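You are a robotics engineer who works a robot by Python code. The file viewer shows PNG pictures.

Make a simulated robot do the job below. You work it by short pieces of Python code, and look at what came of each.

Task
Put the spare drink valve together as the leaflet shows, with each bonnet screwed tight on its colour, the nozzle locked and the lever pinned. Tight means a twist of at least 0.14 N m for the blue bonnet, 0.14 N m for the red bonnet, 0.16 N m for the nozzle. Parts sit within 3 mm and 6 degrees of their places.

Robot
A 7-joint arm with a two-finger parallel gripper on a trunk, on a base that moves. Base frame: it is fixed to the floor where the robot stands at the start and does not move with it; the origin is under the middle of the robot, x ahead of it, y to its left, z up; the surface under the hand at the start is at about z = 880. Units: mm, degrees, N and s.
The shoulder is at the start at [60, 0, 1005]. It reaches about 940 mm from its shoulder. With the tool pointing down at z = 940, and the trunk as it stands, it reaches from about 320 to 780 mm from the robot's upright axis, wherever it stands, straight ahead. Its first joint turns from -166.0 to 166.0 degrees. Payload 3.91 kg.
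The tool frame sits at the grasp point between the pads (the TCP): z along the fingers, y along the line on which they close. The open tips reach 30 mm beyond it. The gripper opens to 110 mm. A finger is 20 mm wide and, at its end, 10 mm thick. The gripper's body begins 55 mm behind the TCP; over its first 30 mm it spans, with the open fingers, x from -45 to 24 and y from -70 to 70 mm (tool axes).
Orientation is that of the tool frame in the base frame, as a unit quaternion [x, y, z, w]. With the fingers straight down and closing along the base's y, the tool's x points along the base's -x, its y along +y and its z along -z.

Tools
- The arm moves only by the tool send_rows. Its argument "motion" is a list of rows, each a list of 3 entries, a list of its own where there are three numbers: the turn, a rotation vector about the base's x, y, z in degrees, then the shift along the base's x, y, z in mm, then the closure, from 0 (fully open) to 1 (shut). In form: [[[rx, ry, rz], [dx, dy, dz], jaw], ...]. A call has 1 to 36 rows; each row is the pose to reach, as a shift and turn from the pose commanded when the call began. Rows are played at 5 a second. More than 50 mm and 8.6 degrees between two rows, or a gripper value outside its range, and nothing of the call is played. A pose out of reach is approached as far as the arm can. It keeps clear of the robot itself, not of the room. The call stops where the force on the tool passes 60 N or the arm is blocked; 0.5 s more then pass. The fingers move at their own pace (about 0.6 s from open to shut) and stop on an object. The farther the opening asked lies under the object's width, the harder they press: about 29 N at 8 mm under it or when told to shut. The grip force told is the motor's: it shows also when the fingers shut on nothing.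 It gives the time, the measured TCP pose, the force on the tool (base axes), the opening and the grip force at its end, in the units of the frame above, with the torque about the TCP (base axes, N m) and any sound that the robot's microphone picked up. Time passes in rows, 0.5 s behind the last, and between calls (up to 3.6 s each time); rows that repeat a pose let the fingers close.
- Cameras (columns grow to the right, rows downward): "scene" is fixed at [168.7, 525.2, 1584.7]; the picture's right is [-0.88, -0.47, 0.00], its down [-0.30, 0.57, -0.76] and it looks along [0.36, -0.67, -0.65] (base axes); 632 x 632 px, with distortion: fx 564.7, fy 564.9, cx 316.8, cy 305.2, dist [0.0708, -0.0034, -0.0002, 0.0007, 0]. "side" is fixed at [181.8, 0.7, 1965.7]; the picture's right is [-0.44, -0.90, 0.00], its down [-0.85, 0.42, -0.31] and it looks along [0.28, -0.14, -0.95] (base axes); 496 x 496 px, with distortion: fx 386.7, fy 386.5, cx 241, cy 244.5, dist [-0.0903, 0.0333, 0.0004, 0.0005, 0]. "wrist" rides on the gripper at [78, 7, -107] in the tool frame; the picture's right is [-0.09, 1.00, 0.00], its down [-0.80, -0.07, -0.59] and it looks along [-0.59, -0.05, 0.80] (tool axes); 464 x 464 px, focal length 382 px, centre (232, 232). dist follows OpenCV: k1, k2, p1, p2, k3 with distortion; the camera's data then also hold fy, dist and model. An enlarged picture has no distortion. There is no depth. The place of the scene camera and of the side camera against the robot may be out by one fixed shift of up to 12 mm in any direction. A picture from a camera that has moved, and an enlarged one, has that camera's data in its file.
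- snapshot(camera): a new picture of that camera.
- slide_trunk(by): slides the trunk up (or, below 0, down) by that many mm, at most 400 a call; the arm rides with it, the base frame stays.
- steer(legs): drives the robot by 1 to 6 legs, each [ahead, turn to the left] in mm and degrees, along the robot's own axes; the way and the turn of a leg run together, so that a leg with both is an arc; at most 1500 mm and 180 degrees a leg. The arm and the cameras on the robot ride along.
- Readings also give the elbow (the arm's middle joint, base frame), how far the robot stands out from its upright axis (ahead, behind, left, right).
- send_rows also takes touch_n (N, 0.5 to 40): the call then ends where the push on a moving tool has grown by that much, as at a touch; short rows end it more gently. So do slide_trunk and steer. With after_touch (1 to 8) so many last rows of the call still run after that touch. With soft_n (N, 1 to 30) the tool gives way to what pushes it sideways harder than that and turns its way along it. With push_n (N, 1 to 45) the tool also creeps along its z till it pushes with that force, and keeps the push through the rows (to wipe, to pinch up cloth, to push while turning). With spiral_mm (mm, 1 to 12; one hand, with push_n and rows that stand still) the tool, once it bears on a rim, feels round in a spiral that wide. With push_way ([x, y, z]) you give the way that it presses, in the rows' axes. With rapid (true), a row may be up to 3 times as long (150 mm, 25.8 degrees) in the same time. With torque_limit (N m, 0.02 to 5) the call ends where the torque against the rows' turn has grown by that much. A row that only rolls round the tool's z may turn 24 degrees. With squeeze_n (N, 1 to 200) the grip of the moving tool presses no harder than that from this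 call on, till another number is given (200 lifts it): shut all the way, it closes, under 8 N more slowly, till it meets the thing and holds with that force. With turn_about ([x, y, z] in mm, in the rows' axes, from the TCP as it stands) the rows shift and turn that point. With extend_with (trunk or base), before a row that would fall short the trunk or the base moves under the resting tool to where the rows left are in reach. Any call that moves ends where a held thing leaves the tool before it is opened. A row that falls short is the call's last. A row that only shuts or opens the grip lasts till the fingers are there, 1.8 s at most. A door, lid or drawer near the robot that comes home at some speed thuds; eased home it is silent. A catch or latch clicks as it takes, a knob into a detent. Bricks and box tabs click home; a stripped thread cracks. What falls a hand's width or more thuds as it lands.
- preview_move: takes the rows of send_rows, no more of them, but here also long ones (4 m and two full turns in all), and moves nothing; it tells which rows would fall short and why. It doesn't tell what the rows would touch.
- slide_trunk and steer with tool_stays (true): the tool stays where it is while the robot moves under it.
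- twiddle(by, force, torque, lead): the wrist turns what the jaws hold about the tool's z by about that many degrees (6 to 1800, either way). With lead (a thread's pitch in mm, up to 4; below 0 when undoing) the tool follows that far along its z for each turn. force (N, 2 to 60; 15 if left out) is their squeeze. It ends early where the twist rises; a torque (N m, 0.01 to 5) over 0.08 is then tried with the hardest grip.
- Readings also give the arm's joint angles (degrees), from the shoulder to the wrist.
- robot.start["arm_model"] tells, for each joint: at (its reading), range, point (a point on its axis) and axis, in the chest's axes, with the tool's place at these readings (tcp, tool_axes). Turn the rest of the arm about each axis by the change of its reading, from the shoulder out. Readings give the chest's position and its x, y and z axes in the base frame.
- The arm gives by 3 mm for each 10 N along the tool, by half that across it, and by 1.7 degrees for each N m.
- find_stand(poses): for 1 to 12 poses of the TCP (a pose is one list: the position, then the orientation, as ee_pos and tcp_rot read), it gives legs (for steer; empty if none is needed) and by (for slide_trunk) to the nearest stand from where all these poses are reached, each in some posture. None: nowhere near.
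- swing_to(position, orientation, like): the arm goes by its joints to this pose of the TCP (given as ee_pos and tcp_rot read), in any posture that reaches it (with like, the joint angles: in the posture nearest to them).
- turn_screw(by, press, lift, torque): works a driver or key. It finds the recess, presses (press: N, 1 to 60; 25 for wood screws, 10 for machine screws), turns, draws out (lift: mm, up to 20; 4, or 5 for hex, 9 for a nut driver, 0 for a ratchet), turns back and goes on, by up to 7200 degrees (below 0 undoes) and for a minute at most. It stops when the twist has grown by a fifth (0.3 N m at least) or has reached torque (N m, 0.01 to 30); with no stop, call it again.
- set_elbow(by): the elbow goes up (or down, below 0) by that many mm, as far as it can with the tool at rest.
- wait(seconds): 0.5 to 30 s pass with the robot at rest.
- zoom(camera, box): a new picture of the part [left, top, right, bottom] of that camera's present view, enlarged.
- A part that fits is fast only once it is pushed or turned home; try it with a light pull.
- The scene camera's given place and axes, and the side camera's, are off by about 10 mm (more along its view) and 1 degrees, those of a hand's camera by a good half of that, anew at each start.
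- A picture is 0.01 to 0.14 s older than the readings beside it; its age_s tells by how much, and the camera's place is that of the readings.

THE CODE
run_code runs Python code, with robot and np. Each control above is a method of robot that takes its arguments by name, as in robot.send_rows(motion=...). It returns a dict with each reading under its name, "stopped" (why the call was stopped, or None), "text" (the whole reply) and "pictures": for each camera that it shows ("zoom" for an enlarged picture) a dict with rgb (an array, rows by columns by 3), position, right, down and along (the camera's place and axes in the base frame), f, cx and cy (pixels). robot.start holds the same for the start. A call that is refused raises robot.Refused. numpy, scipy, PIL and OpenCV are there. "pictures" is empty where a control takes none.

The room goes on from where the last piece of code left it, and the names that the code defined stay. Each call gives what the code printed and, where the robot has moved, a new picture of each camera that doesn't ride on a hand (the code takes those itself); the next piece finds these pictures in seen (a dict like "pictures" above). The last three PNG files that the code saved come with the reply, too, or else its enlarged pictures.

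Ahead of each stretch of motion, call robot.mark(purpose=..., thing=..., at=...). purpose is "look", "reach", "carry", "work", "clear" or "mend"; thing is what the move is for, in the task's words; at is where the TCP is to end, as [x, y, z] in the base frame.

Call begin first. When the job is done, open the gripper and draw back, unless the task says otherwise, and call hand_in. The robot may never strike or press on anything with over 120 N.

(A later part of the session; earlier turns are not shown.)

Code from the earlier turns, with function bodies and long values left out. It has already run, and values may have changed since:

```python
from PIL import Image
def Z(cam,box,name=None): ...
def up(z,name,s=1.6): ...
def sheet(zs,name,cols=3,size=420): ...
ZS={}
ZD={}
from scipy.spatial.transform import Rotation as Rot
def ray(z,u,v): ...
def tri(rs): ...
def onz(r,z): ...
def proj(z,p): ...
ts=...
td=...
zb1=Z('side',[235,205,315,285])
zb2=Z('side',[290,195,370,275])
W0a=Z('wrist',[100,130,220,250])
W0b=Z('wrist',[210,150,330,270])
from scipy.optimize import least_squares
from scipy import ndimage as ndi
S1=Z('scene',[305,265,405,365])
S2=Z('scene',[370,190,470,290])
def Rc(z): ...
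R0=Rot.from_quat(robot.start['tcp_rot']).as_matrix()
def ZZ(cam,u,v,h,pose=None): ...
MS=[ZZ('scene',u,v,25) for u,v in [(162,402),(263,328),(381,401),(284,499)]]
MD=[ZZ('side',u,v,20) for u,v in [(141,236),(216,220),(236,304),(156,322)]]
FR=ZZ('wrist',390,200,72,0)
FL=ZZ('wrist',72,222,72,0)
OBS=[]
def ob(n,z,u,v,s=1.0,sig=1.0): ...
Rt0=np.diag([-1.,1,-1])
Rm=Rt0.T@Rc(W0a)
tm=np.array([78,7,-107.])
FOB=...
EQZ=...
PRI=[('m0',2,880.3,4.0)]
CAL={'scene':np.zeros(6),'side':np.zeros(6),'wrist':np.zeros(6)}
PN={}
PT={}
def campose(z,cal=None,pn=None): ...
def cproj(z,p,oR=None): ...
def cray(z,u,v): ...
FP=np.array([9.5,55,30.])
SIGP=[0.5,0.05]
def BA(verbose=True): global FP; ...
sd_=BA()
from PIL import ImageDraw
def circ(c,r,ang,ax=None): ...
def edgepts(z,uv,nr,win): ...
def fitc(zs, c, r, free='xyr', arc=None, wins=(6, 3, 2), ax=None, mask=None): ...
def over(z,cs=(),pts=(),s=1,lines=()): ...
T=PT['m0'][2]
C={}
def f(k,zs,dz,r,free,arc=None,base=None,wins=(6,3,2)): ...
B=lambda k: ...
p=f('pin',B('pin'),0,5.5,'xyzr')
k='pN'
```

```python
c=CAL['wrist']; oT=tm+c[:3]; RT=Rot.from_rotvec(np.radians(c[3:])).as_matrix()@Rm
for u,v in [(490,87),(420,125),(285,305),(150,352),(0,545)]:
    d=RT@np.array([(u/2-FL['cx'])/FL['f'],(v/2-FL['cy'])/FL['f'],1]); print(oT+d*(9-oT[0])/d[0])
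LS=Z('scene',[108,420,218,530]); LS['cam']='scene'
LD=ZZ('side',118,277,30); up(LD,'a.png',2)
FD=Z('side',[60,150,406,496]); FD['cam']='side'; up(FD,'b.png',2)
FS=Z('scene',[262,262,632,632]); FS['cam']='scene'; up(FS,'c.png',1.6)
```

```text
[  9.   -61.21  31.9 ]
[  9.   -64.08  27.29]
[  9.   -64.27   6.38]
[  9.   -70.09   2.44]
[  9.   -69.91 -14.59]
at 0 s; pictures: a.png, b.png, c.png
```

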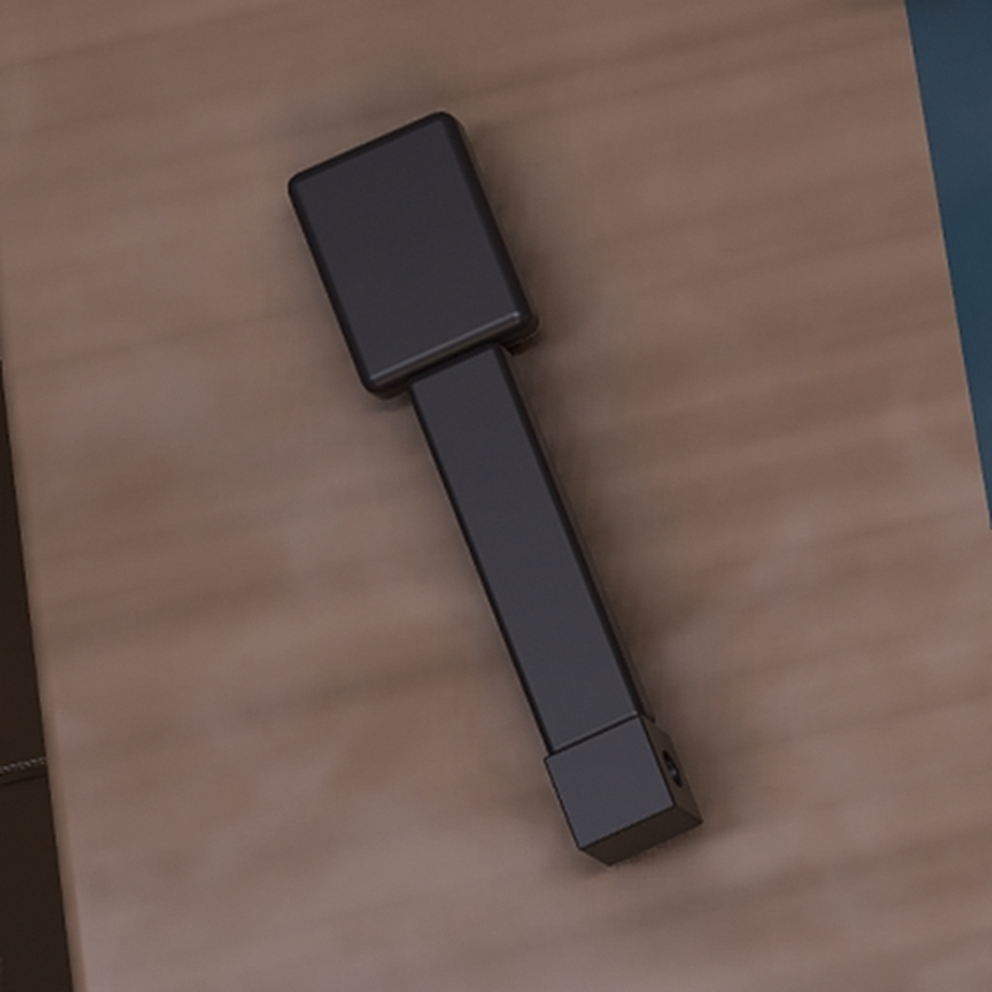

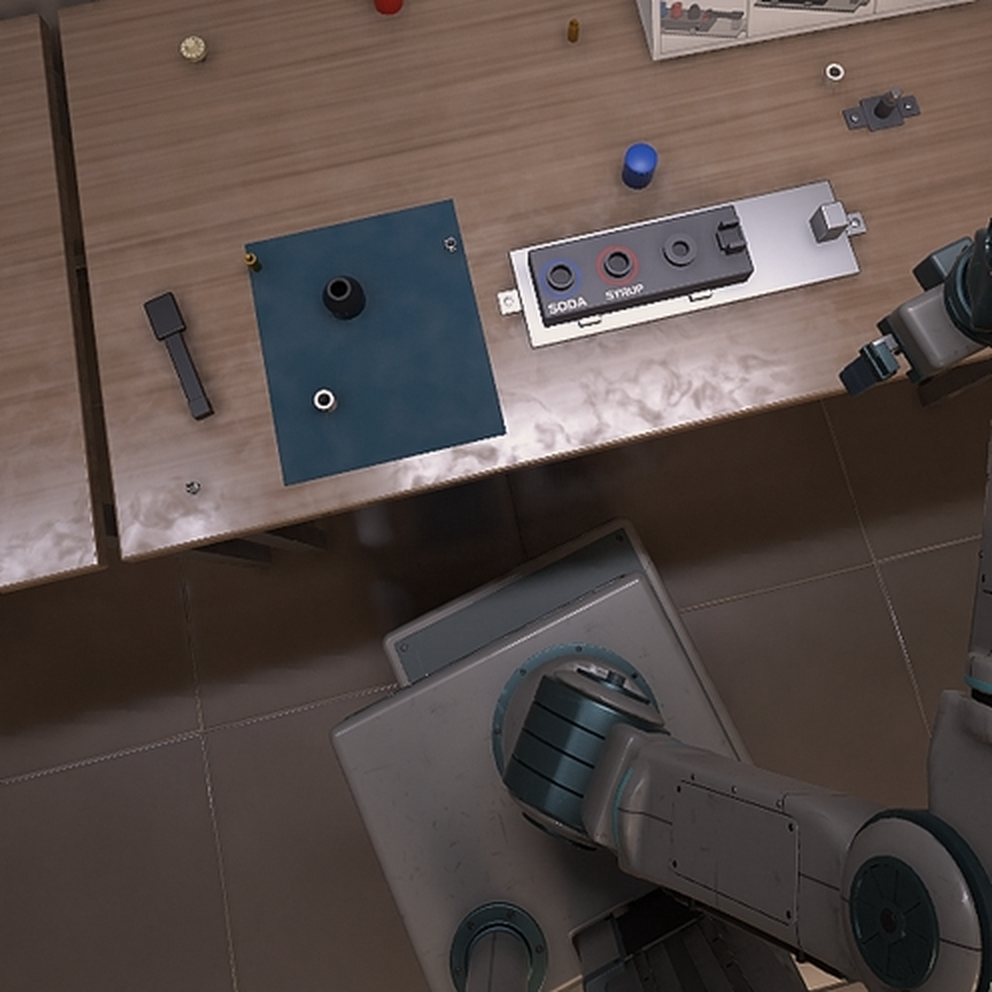

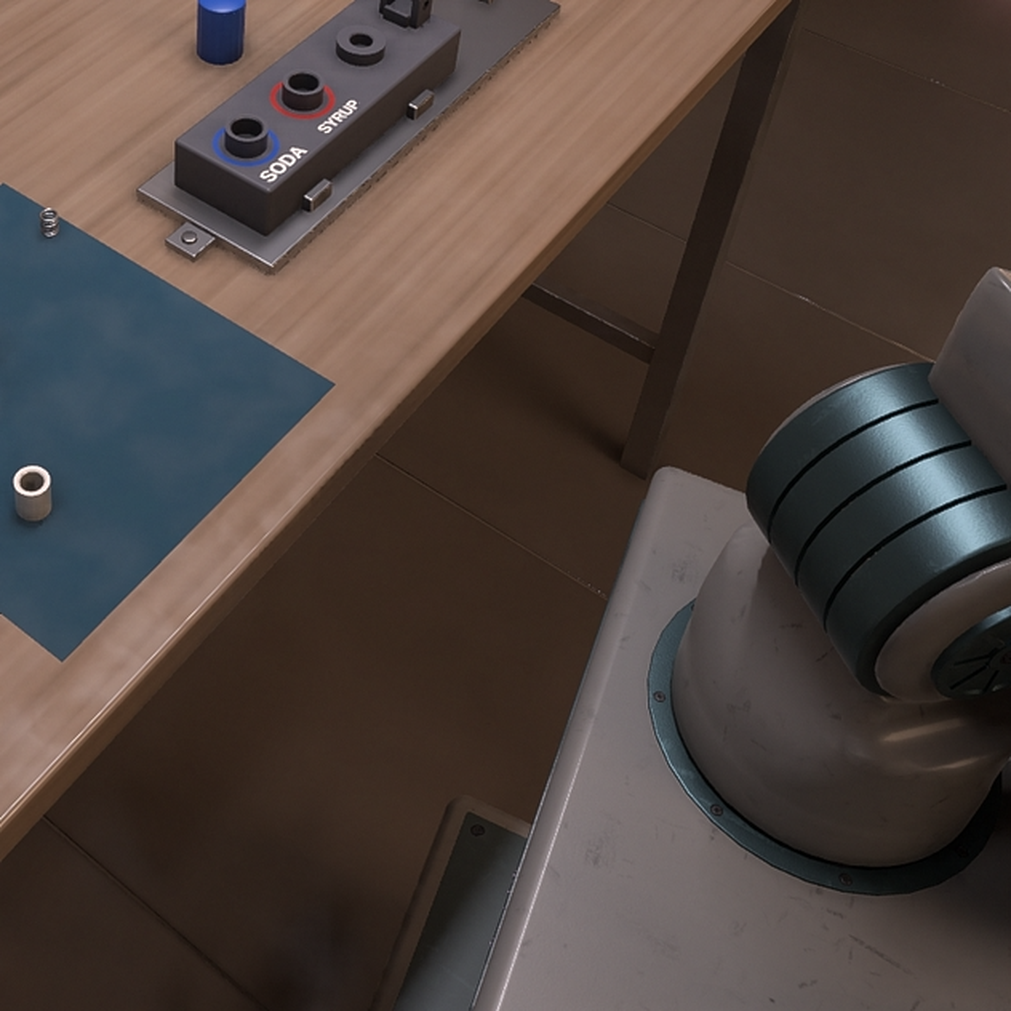

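```python
def T2(z1,p1,s1,z2,p2,s2):
    p,e=tri([cray(z1,p1[0]/s1,p1[1]/s1),cray(z2,p2[0]/s2,p2[1]/s2)]); return p,round(e[0],2)
# lever block top corners
LV={}
for n,a,b in [('bFL',(719,645),(545,760)),('bFR',(792,551),(639,716)),('bNR',(890,600),(675,805)),('bNL',(817,696),(580,848))]:
    LV[n],e=T2(LS,a,1.6,LD,b,2); print(n,LV[n],LV[n][2]-T,e)
print('bottom NR',T2(LS,(905,670),1.6,LD,(703,822),2),'NL',T2(LS,(833,764),1.6,LD,(609,866),2))
print('paddle hl',T2(LS,(279,472),1.6,LD,(373,379),2),T2(LS,(399,337),1.6,LD,(518,314),2))
for u,v in [(285,178),(453,107),(541,330),(370,402)]: print(onz(cray(LD,u/2,v/2),T+9))
print('table edge',[onz(cray(FD,u/2,v/2),T) for u,v in [(122,561),(500,472),(830,399)]])
print('chest R',T2(FS,(658,470),1.6,FD,(642,572),2),'chest L',onz(cray(FD,331/2,735/2),845))
print('base R',T2(FS,(455,797),1.6,FD,(628,518),2))
print('leaflet',[onz(cray(FD,u/2,v/2),T) for u,v in [(656,60),(975,0)]])
zs=Z('scene',[245,50,435,240]); zs['cam']='scene'; zd=Z('side',[280,35,440,195]); zd['cam']='side'
print('leaflet top',T2(zs,(30,186),1,zd,(22,125),1),T2(zs,(448,28),1,zd,(473,49),1),'bottom R',T2(zs,(578,415),1,zd,(407,349),1))
CS=ZZ('scene',408,262,18); CD=ZZ('side',318,233,14); CW=ZZ('wrist',243,221,24,0)
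up(CS,'a.png',1.6); up(CD,'b.png',2); up(CW,'c.png',2)
```

```text
bFL [516.29 216.95 895.29] 18.075241781529144 0.21
bFR [516.38 199.47 895.29] 18.075172133767182 0.2
bNR [498.94 199.4  895.1 ] 17.884914220624523 0.12
bNL [499.12 216.92 894.88] 17.6637184867526 0.05
bottom NR (array([499.09, 199.47, 876.87]), np.float64(0.02)) NL (array([498.98, 217.09, 877.36]), np.float64(0.06))
paddle hl (array([595.77, 221.57, 889.87]), np.float64(0.06)) (array([595.87, 194.2 , 889.43]), np.float64(0.09))
[639.38 223.8  886.22]
[638.67 191.82 886.22]
[592.41 192.09 886.22]
[593.33 224.25 886.22]
table edge [array([401.4 , 334.49, 877.22]), array([316.12, -39.54, 877.22]), array([ 234.02, -378.59,  877.22])]
chest R (array([ 167.75, -128.32,  830.  ]), np.float64(1.65)) chest L [164.   216.22 845.  ]
base R (array([ 240.15, -212.65,  229.84]), np.float64(3.18))
leaflet [array([ 659.39, -402.71,  877.22]), array([ 564.97, -774.73,  877.22])]
leaflet top (array([ 805.36, -435.54, 1143.25]), np.float64(0.94)) (array([ 700.34, -843.39, 1143.25]), np.float64(0.55)) bottom R (array([ 554.3 , -808.58,  881.44]), np.float64(0.15))
at 0 s; pictures: a.png, b.png, c.png
```

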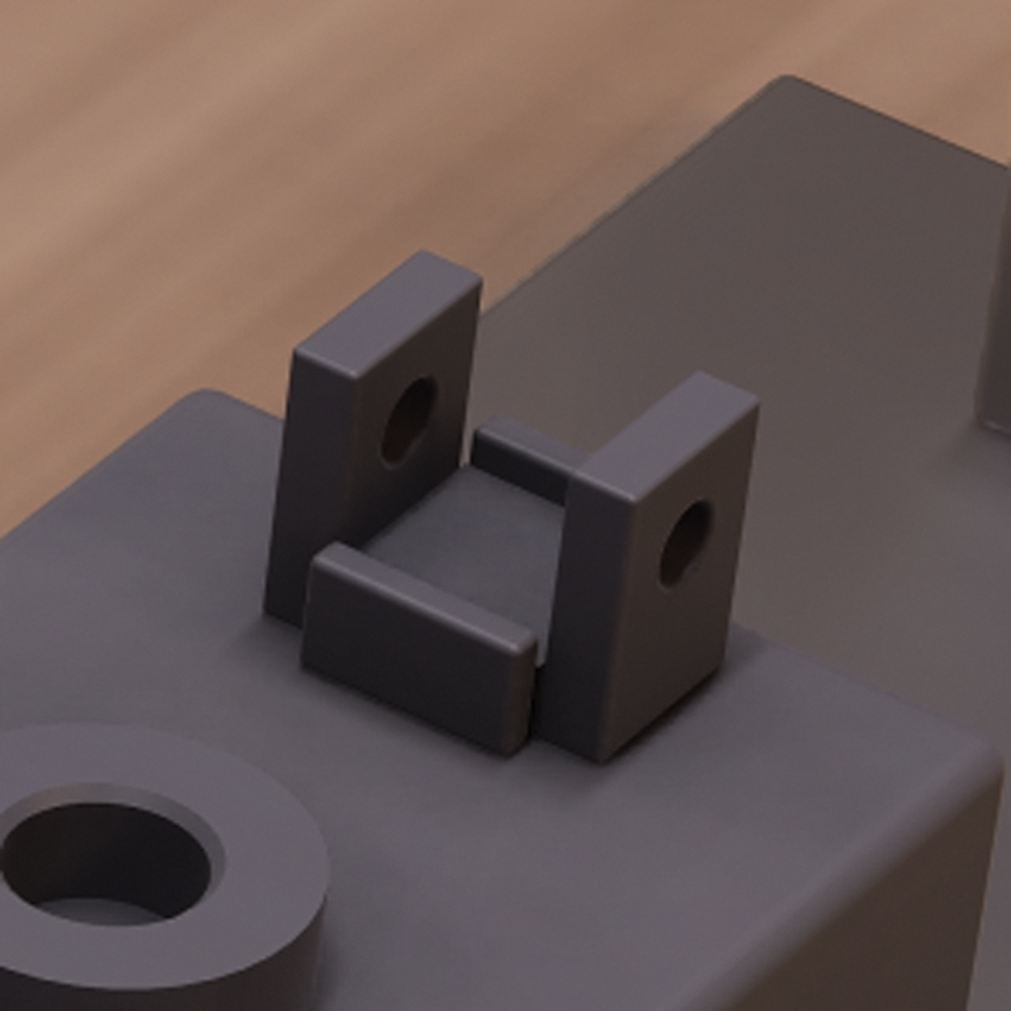

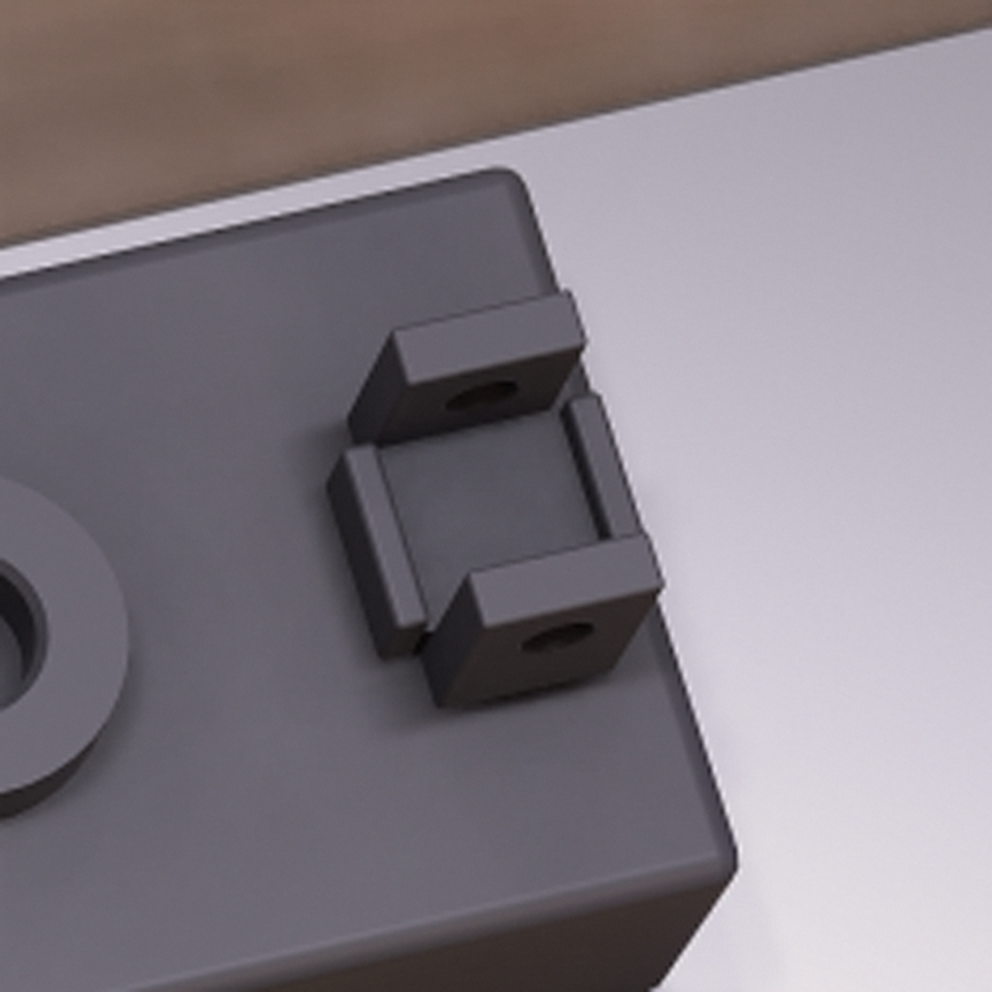

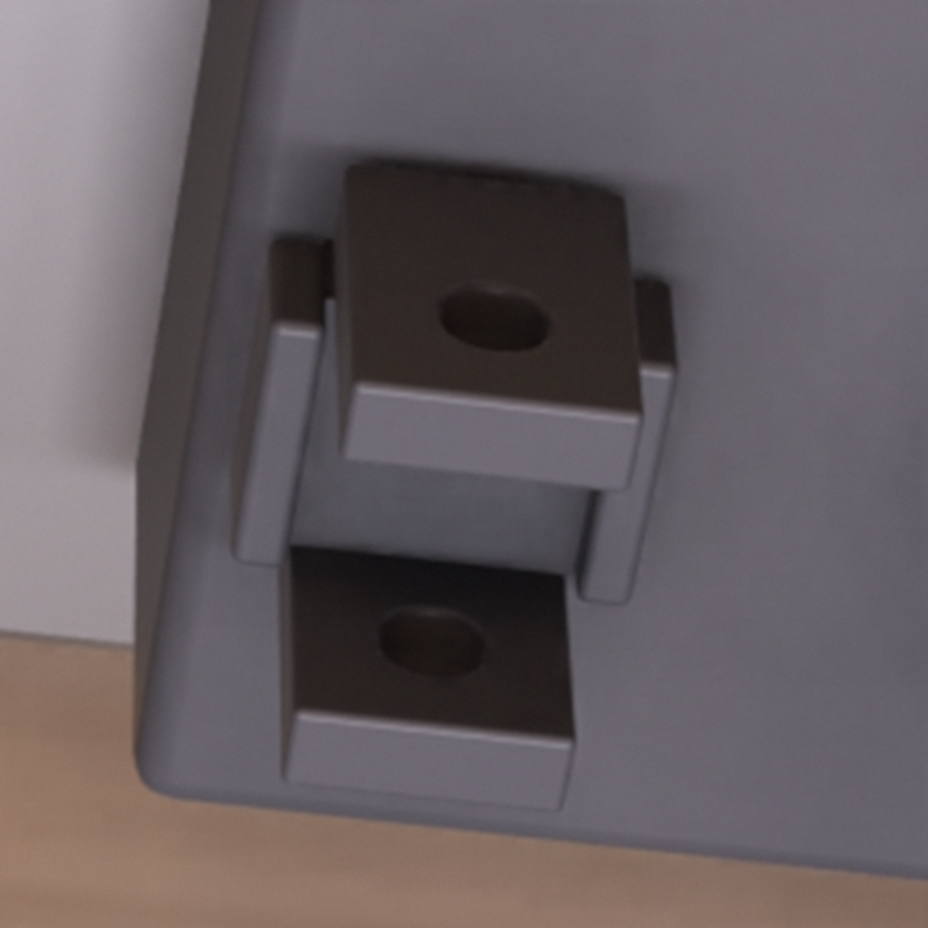

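```python
for n,a,b,c_ in [('kN1',(636,502),(484,622),(641,412)),('kN2',(760,399),(664,586),(356,384)),('kN3',(701,370),(647,532),(343,460)),('kN4',(573,470),(469,572),(627,490)),('kF1',(357,378),(409,384),(575,738)),('kF2',(483,277),(585,344),(296,712)),('kF3',(422,249),(569,290),(284,783)),('kF4',(294,349),(394,330),(562,811))]:
    ob(n,CS,*a,1.6,2); ob(n,CD,*b,2,2); ob(n,CW,*c_,2,2)
EQZ+=[('kN1',k) for k in ['kN2','kN3','kN4','kF1','kF2','kF3','kF4']]
sd_=BA(False); T=PT['m0'][2]
def vframe():
    u=PT['scR']-PT['scL']; u[2]=0; u/=np.linalg.norm(u); return u,np.array([-u[1],u[0],0])
U,Wv=vframe(); print(U,Wv,np.degrees(np.arctan2(Wv[1],Wv[0])))
for n in ['pR','pN','cN','cF','kN1','kN2','kN3','kN4','kF1','kF2','kF3','kF4','poFL','poFR','poNL','poNR','scL','scR']:
    d=PT[n]-PT['pB']; print(n,'%.2f %.2f %.2f'%(d@U,d@Wv,PT[n][2]-T))
LAST=robot.start
def rep(r,full=False):
    global LAST
    LAST=r
    if full: print(r['text'])
    else: print({k:r.get(k) for k in ['stopped','time','ee_pos','tcp_rot','ft_force','wrist_torque','gripper_width','grasp_force','joint angles']},{k:v for k,v in r.items() if k not in robot.start})
    return r
robot.mark(purpose='reach',thing='first sleeve',at=[float(PT['slvB'][0]),float(PT['slvB'][1]),float(T+45)])
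rep(robot.steer(legs=[[120,-13]]),True)
```

```text
[-0.22 -0.98  0.  ] [ 0.98 -0.22  0.  ] -12.77545752065889
pR 60.18 0.03 60.99
pN 126.54 -0.06 57.70
cN 180.82 -15.60 64.12
cF 180.87 9.59 64.07
kN1 171.94 -15.43 72.82
kN2 189.50 -15.31 72.78
kN3 189.53 -9.84 72.92
kN4 171.95 -9.81 72.93
kF1 171.86 9.61 72.78
kF2 189.49 9.81 72.79
kF3 189.49 15.42 72.85
kF4 171.81 15.32 72.87
poFL 281.88 12.78 54.66
poFR 304.18 12.77 54.78
poNL 282.11 -13.40 54.10
poNR 303.70 -13.18 54.49
scL -55.36 0.15 8.10
scR 330.18 0.15 8.11
time: 1.5
ee_pos: [259.9, -407.7, 1210.6]
tcp_rot: [0.112, 0.994, 0.001, 0.0]
ft_force: [0.6, 0.0, 0.3]
wrist_torque: [-0.02, 0.03, 0.01]
gripper_width: 110.2
grasp_force: 0.0
joint angles: [-40.7, -28.2, -75.0, 90.9, -27.3, 96.2, -35.6]
elbow: [40.1, -141.0, 1346.7]
trunk travel left (down, up): [-450.0, 160.0]
robot x, y, heading: [116.3, -14.0, -12.8]
stands out: [279.0, 258.0, 258.0, 424.0]
chest position: [119.6, -13.0, 1005.4]
chest axes: [[0.9747, -0.2233, -0.0001], [0.2233, 0.9747, 0.0], [0.0001, -0.0001, 1.0]]
at 1 s; pictures: scene, side
```

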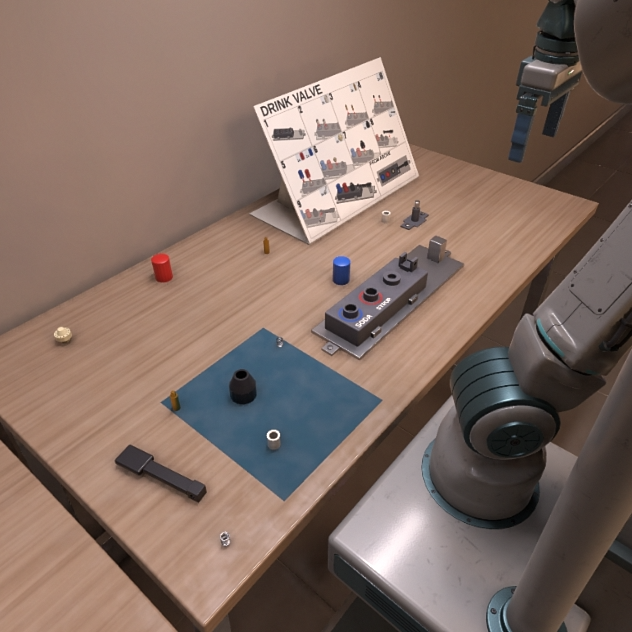

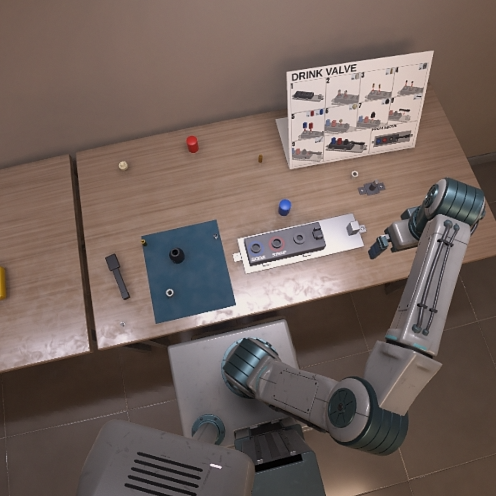

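```python
POSE=0; WS=None; TOOL={}
def look():
    global POSE,WS
    POSE+=1
    WS=robot.snapshot(camera='wrist')['pictures']['wrist']; WS['cam']='wrist'; WS['pose']=POSE
    Rt=Rc(WS)@Rm.T; p=WS['position']-Rt@tm; TOOL[POSE]=(p,Rt,np.array(LAST['ee_pos']))
    print('pose',POSE,'tcp(cam)',p,'ee-that',np.array(LAST['ee_pos'])-p,'rot diff',np.degrees(Rot.from_matrix(Rt@Rot.from_quat(LAST['tcp_rot']).as_matrix().T).as_rotvec()))
    return WS
FULL={k:dict(robot.start['pictures'][k],cam=k) for k in('scene','side')}
KD={'scene':(0.0708,-0.0034),'side':(-0.0903,0.0333)}
def zat(cam,p,mm):
    z=WS if cam=='wrist' else FULL[cam]
    o,R=campose(z); q=(np.asarray(p,float)-o)@R; x,y=q[:2]/q[2]
    if cam!='wrist':
        r2=x*x+y*y; k=1+KD[cam][0]*r2+KD[cam][1]*r2*r2; x*=k;y*=k
    u,v=z['cx']+z['f']*x,z['cy']+z['f']*y; h=max(mm*z['f']/q[2],8); N=z['rgb'].shape[0]; h=min(h,N/2)
    u=min(max(u,h),N-h); v=min(max(v,h),N-h)
    h=int(h); return ZZ(cam,int(round(u)),int(round(v)),h,POSE if cam=='wrist' else None)
look(); up(over(WS,pts=list(PT.values()),s=2),'a.png',1)
zs=[zat('wrist',PT[k],28) for k in ['pR','pN','cN','scR','h1','slvB']]
sheet([over(z,pts=list(PT.values())) for z in zs],'b.png',3,464)
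```

```text
pose 1 tcp(cam) [ 258.2  -408.01 1211.26] ee-that [ 1.7   0.31 -0.66] rot diff [-0.12 -0.1  -0.  ]
at 1 s; pictures: a.png, b.png
```

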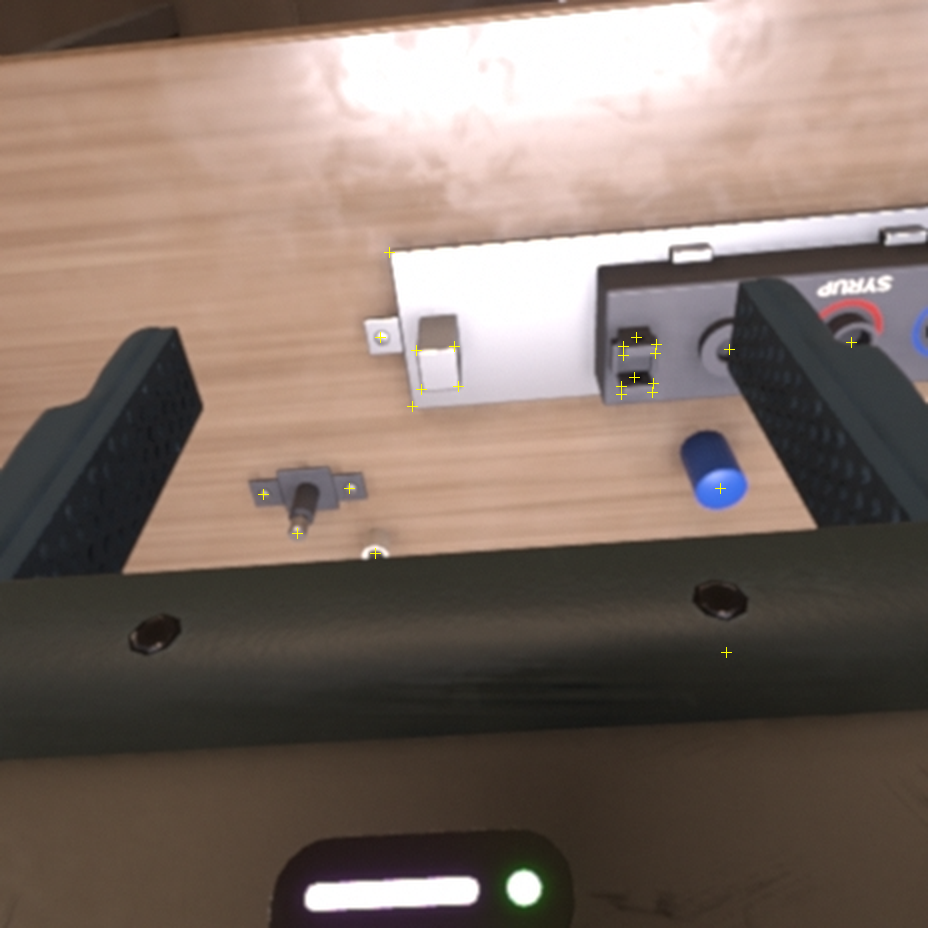

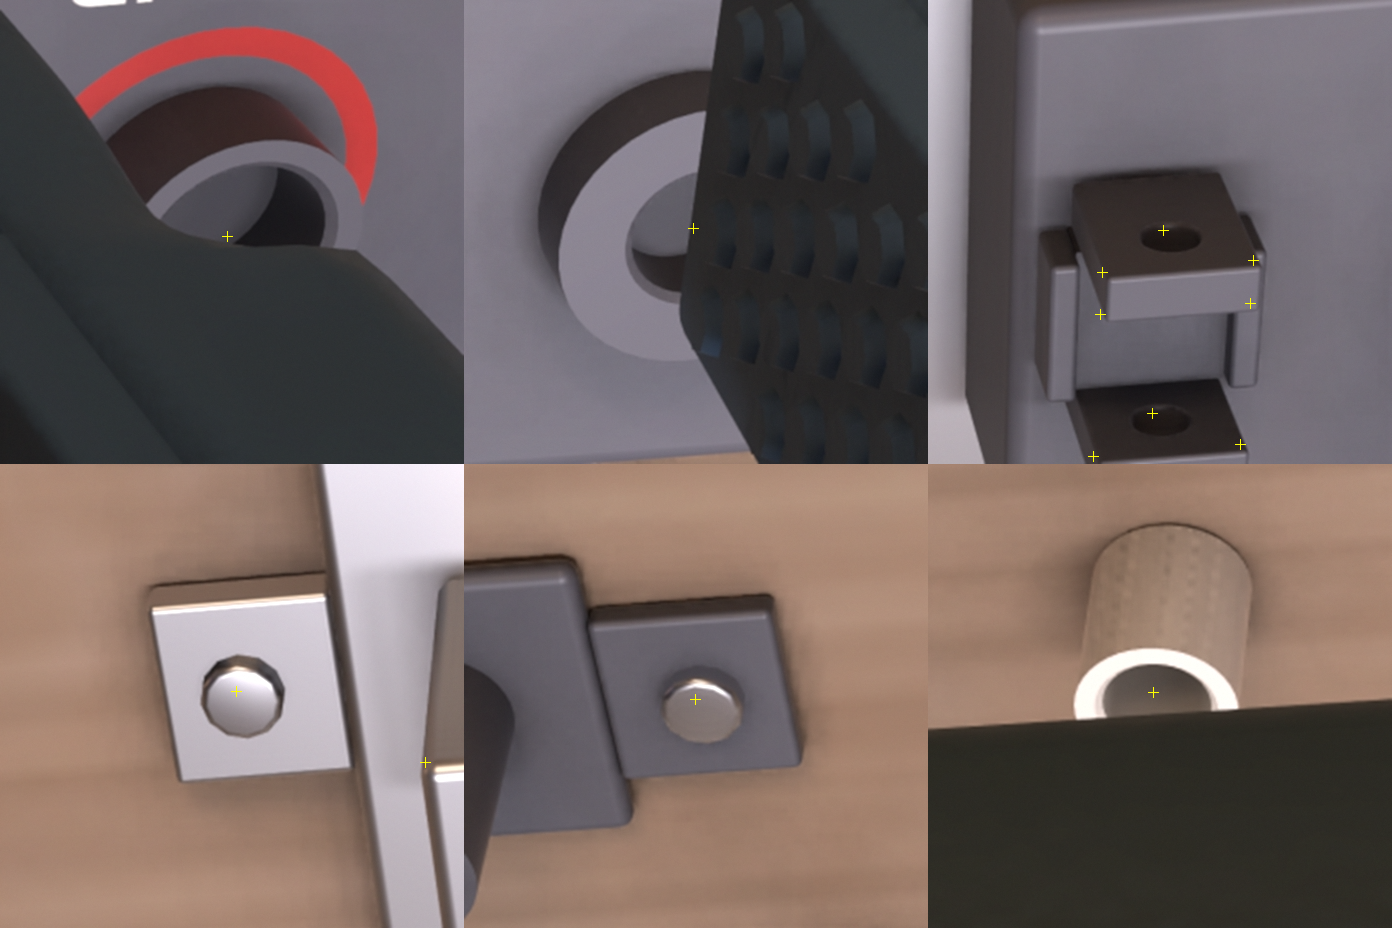

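```python
ob('cN',zs[2],243,237,1,1.5); ob('cF',zs[2],233,420,1,1.5); ob('kN2',zs[2],182,278,1,2); ob('kN1',zs[2],333,267,1,2); ob('scR',zs[3],243,238,1,3); ob('h1',zs[4],238,248,1,3); ob('slvB',zs[5],228.5,243,1,3)
def cob(n,z,r,arc=None,wins=(14,6,3,2),sig=1.0,dz=0,add=True):
    c=PT[n]+[0,0,dz]; p,e=fitc(z,c,r,'xy',arc,wins); uv=cproj(z,p[:3]-[0,0,dz])
    if add: ob(n,z,*uv,1,sig)
    print(n,'shift',p[:2]-c[:2],'e %.2f'%e); return over(z,[p])
z=zat('wrist',PT['blue'],28); o1=cob('blue',z,17,dz=-0.4,sig=2)
sd_=BA(); T=PT['m0'][2]; print(T,PT['slvB'],sd_['slvB'])
def Rdown(yaw,pitch=0):
    # pitch>0: fingers lean away from the robot
    return Rot.from_euler('z',yaw,degrees=True).as_matrix()@Rot.from_euler('y',-pitch,degrees=True).as_matrix()@Rt0
YAW=-12.8
def rows_for(p0,Ra,wps,Rb,j0,j1=None,vmax=44,acc=13,rad=40,rspan=(0,1),jspan=(0.1,0.7),vend=None):
    pts=[np.array(p0,float)]+[np.array(w,float) for w in wps]; path=[pts[0]]
    rads=rad if isinstance(rad,(list,tuple)) else [rad]*len(pts)
    for i in range(1,len(pts)-1):
        a,b,c=pts[i-1],pts[i],pts[i+1]; la,lc=np.linalg.norm(b-a),np.linalg.norm(c-b)
        ra=min(rads[i-1],la*(0.6 if i==1 else 0.5)); rc=min(rads[i-1],lc*(0.6 if i==len(pts)-2 else 0.5))
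        A=b+(a-b)/la*ra; Cc=b+(c-b)/lc*rc
        for t in np.linspace(0,1,25): path.append((1-t)**2*A+2*t*(1-t)*b+t*t*Cc)
    path.append(pts[-1]); path=np.array(path)
    s=np.r_[0,np.cumsum(np.linalg.norm(np.diff(path,axis=0),axis=1))]; L=s[-1]
    rv=np.degrees(Rot.from_matrix(Rb@Ra.T).as_rotvec())
    sm=lambda x,sp:(lambda t:t*t*(3-2*t))(np.clip((x-sp[0])/(sp[1]-sp[0]),0,1))
    n=1
    while True:
        k=np.arange(n); v=np.minimum(np.minimum((k+.6)*acc,(n-k-.5)*acc),vmax)
        fr=np.cumsum(v)/v.sum()
        if v.sum()>=L and np.max(np.diff(np.r_[0,sm(fr,rspan)]))*np.linalg.norm(rv)<8.2: break
        n+=1
    j1=j0 if j1 is None else j1
    return [(rv*sm(f_,rspan),np.array([np.interp(f_*L,s,path[:,i]) for i in range(3)])-pts[0],j0+(j1-j0)*sm(f_,jspan)) for f_ in fr]
def fmt(rows): return [[[float(x) for x in a],[float(x) for x in b],float(np.clip(c,0,1))] for a,b,c in rows]
def jw(mm): return 1-mm/110
def send(rows,full=False,**kw):
    global JAW
    r=robot.send_rows(motion=fmt(rows),**kw); JAW=rows[-1][2]; return rep(r,full)
JAW=0
def tool(): return TOOL[POSE][0].copy(),TOOL[POSE][1].copy()
p0,Ra=tool()
for k,h,pit in [('slvB',15,0),('slvA',15,0),('plB',23,0),('red',25,0),('dif',13,0),('dif',13,10),('pB',63,0),('pB',120,0),('sprB',3,0)]:
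    tgt=np.r_[PT[k][:2],T+h+30]; Rb=Rdown(YAW,pit)
    r=robot.preview_move(motion=fmt([(np.degrees(Rot.from_matrix(Rb@Ra.T).as_rotvec()),tgt-p0,0)])); print(k,pit,r['text'][:300])
```

```text
blue shift [2.05 0.49] e 0.45
rms 0.28312404799495866
scene [ -2.69 -10.56 -13.72  -0.6   -0.23  -0.48] +- [2.19 6.57 3.73 0.09 0.1  0.12]
side [ 4.55 -5.74 -4.72  0.4   0.19  0.  ] +- [3.12 3.71 5.59 0.17 0.17 0.12]
wrist [-4.32 -0.33 -1.79 -0.36 -0.32 -0.26] +- [0.61 0.46 1.14 0.13 0.15 0.1 ]
FP [ 9.52 55.16 29.93] [-0.26 -0.15 -0.11  0.49  0.03  0.1   0.49 -0.01  0.49 -0.64]
pose 0 [ 0.16  0.27  0.37  0.01 -0.03  0.02]
pose 1 [-0.16 -0.24 -0.3  -0.    0.04 -0.01]
877.5967120492282 [ 548.94 -567.55  899.58] [3.01 1.96 3.17]
slvB 0 every row is in reach
slvA 0 every row is in reach
plB 0 every row is in reach
red 0 every row is in reach
dif 0 every row is in reach
dif 10 every row is in reach
pB 0 every row is in reach
pB 0 every row is in reach
sprB 0 every row is in reach
at 1 s; pictures: scene, side, 073_zoom.png
```

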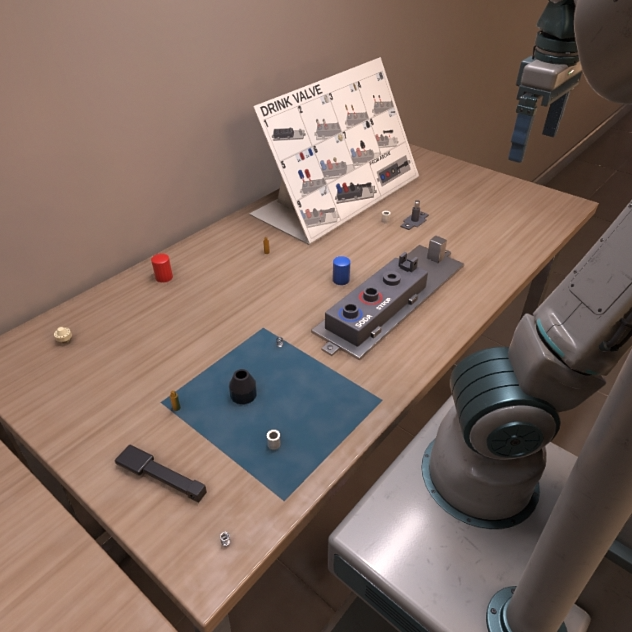

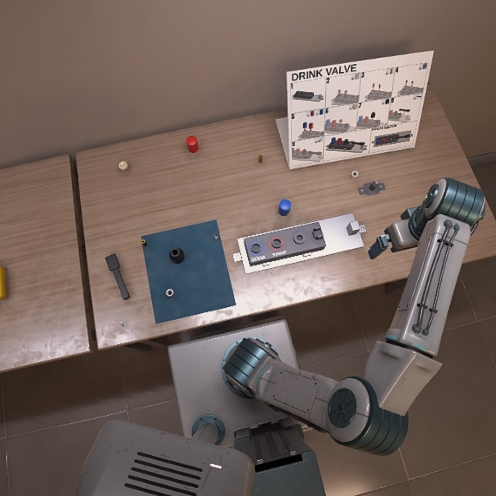

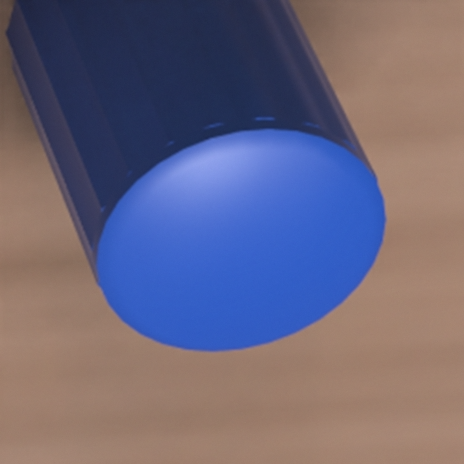

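```python
def mark(pu,th,at): robot.mark(purpose=pu,thing=th,at=[float(x) for x in at])
def at(k,htip): return np.r_[PT[k][:2],T+htip+30]
RD=Rdown(YAW)
p0,Ra=tool(); CMD=at('slvB',42)
mark('reach','first sleeve',at('slvB',15))
send(rows_for(p0,Ra,[at('slvB',140),CMD],RD,JAW,jw(36),rad=70),True)
look(); print('err',tool()[0]-CMD, np.degrees(Rot.from_matrix(tool()[1]@RD.T).as_rotvec()))
up(over(WS,pts=list(PT.values()),s=2),'a.png',1)
z1=zat('wrist',PT['slvB'],22); z2=zat('wrist',PT['pin'],15); z3=zat('wrist',PT['h1'],15)
sheet([over(z,pts=list(PT.values())) for z in (z1,z2,z3)],'b.png',3,464)
```

```text
time: 4.6
ee_pos: [550.2, -569.1, 948.7]
tcp_rot: [0.112, 0.994, 0.001, -0.002]
ft_force: [0.0, 0.0, 1.1]
wrist_torque: [0.02, -0.01, 0.03]
gripper_width: 36.1
grasp_force: 0.0
joint angles: [-112.1, -62.2, -117.4, 58.6, -52.3, 84.2, -18.3]
elbow: [265.0, -361.6, 1167.6]
joints allow a turn about the tool's z of: [200.0, -160.0]
trunk travel left (down, up): [-450.0, 160.0]
robot x, y, heading: [116.3, -14.0, -12.8]
stands out: [594.0, 258.0, 258.0, 500.0]
chest position: [119.6, -13.1, 1005.4]
chest axes: [[0.9746, -0.224, -0.0001], [0.224, 0.9746, 0.0001], [0.0, -0.0001, 1.0]]
pose 2 tcp(cam) [ 549.5  -567.44  948.53] ee-that [ 0.7  -1.66  0.17] rot diff [-0.01 -0.2  -0.15]
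err [ 0.56  0.11 -1.07] [ 0.13  0.01 -0.2 ]
at 5 s; pictures: scene, side, a.png, b.png
```

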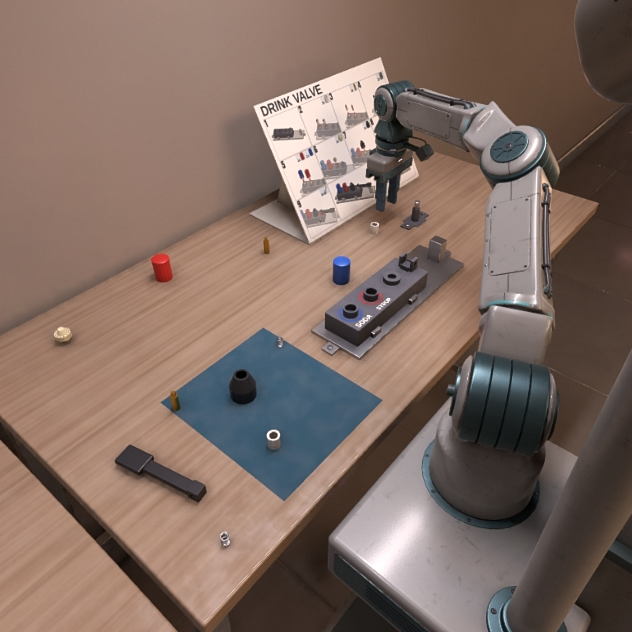

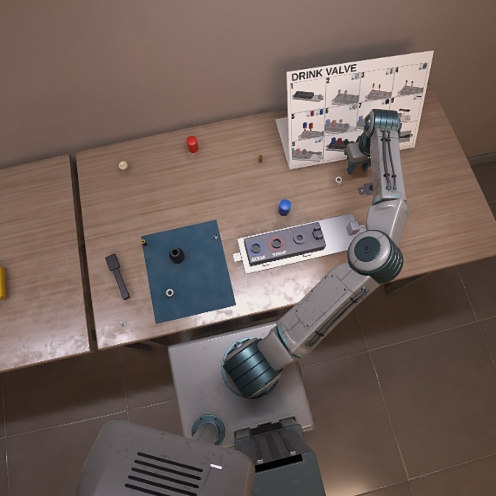

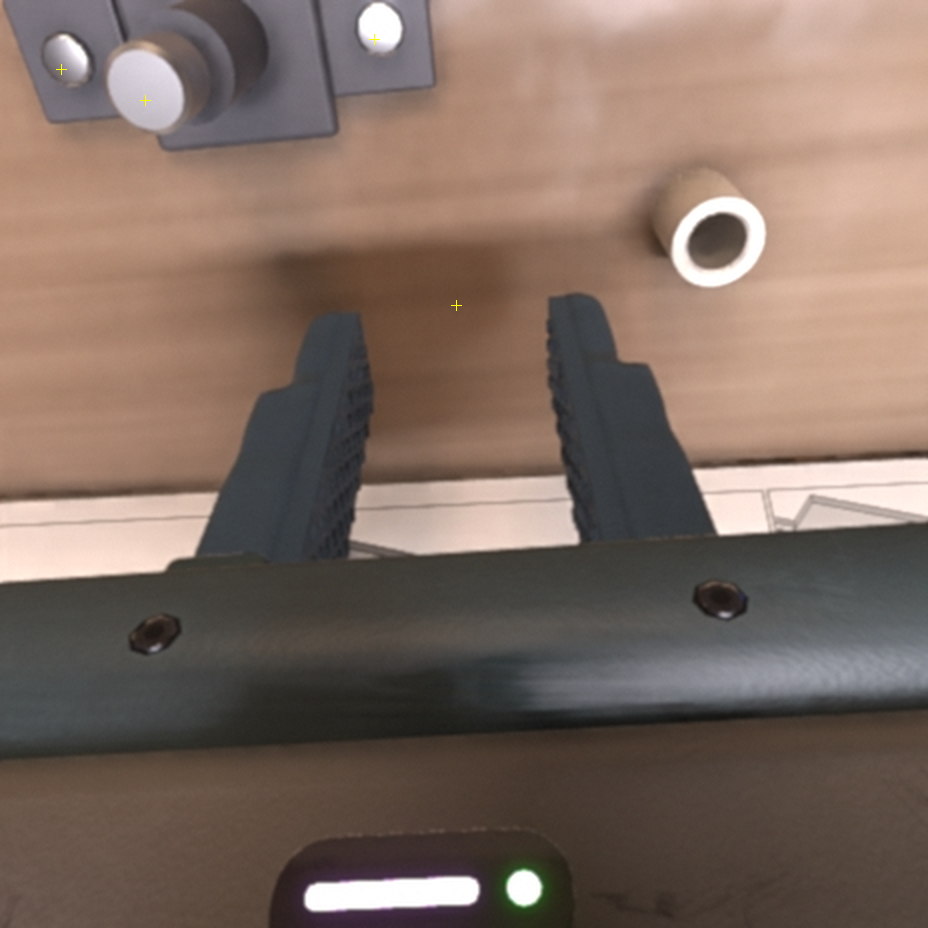

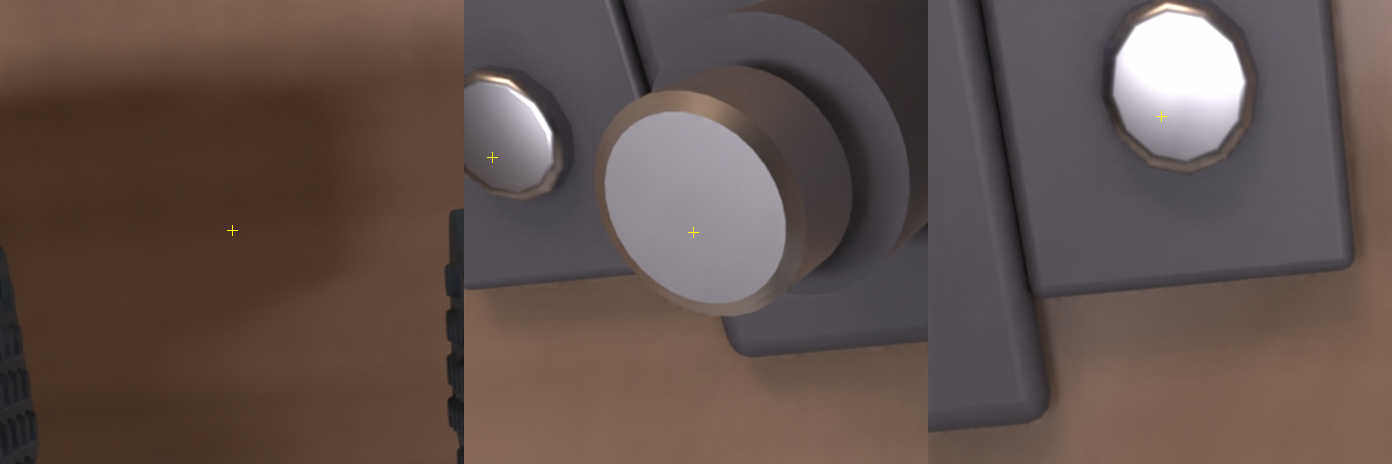

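```python
o=cob('pin',z2,5.46,wins=(30,14,6,3),sig=1.5); ob('h1',z3,251,86,1,3)
PT['slvB2']=onz(cray(WS,718/2,241/2),T+22); print(PT['slvB2'])
zw=zat('wrist',PT['slvB2'],22); zs_=zat('scene',PT['slvB2'],50); zd_=zat('side',PT['slvB2'],60)
os_=[cob('slvB2',zw,9.57,sig=1.0),cob('slvB2',zs_,9.57,wins=(12,6,3,2)),cob('slvB2',zd_,9.57,wins=(10,5,3,2))]
sheet(os_+[o],'a.png',2,464)
s1=robot.snapshot(camera='scene')['pictures']['scene']['rgb']
d=np.abs(s1.astype(int)-robot.start['pictures']['scene']['rgb']).sum(2); Image.fromarray(np.clip(d*2,0,255).astype('uint8')).save('b.png')
up(zat('scene',tool()[0]+[0,0,60],150),'c.png',1.4)
```

```text
pin shift [-1.13  0.89] e 0.71
[ 552.03 -510.15  899.6 ]
slvB2 shift [ 0.54 -0.01] e 0.24
slvB2 shift [ 1.24 -0.45] e 0.00
slvB2 shift [ 1.17 -1.57] e 0.01
at 5 s; pictures: a.png, b.png, c.png
```

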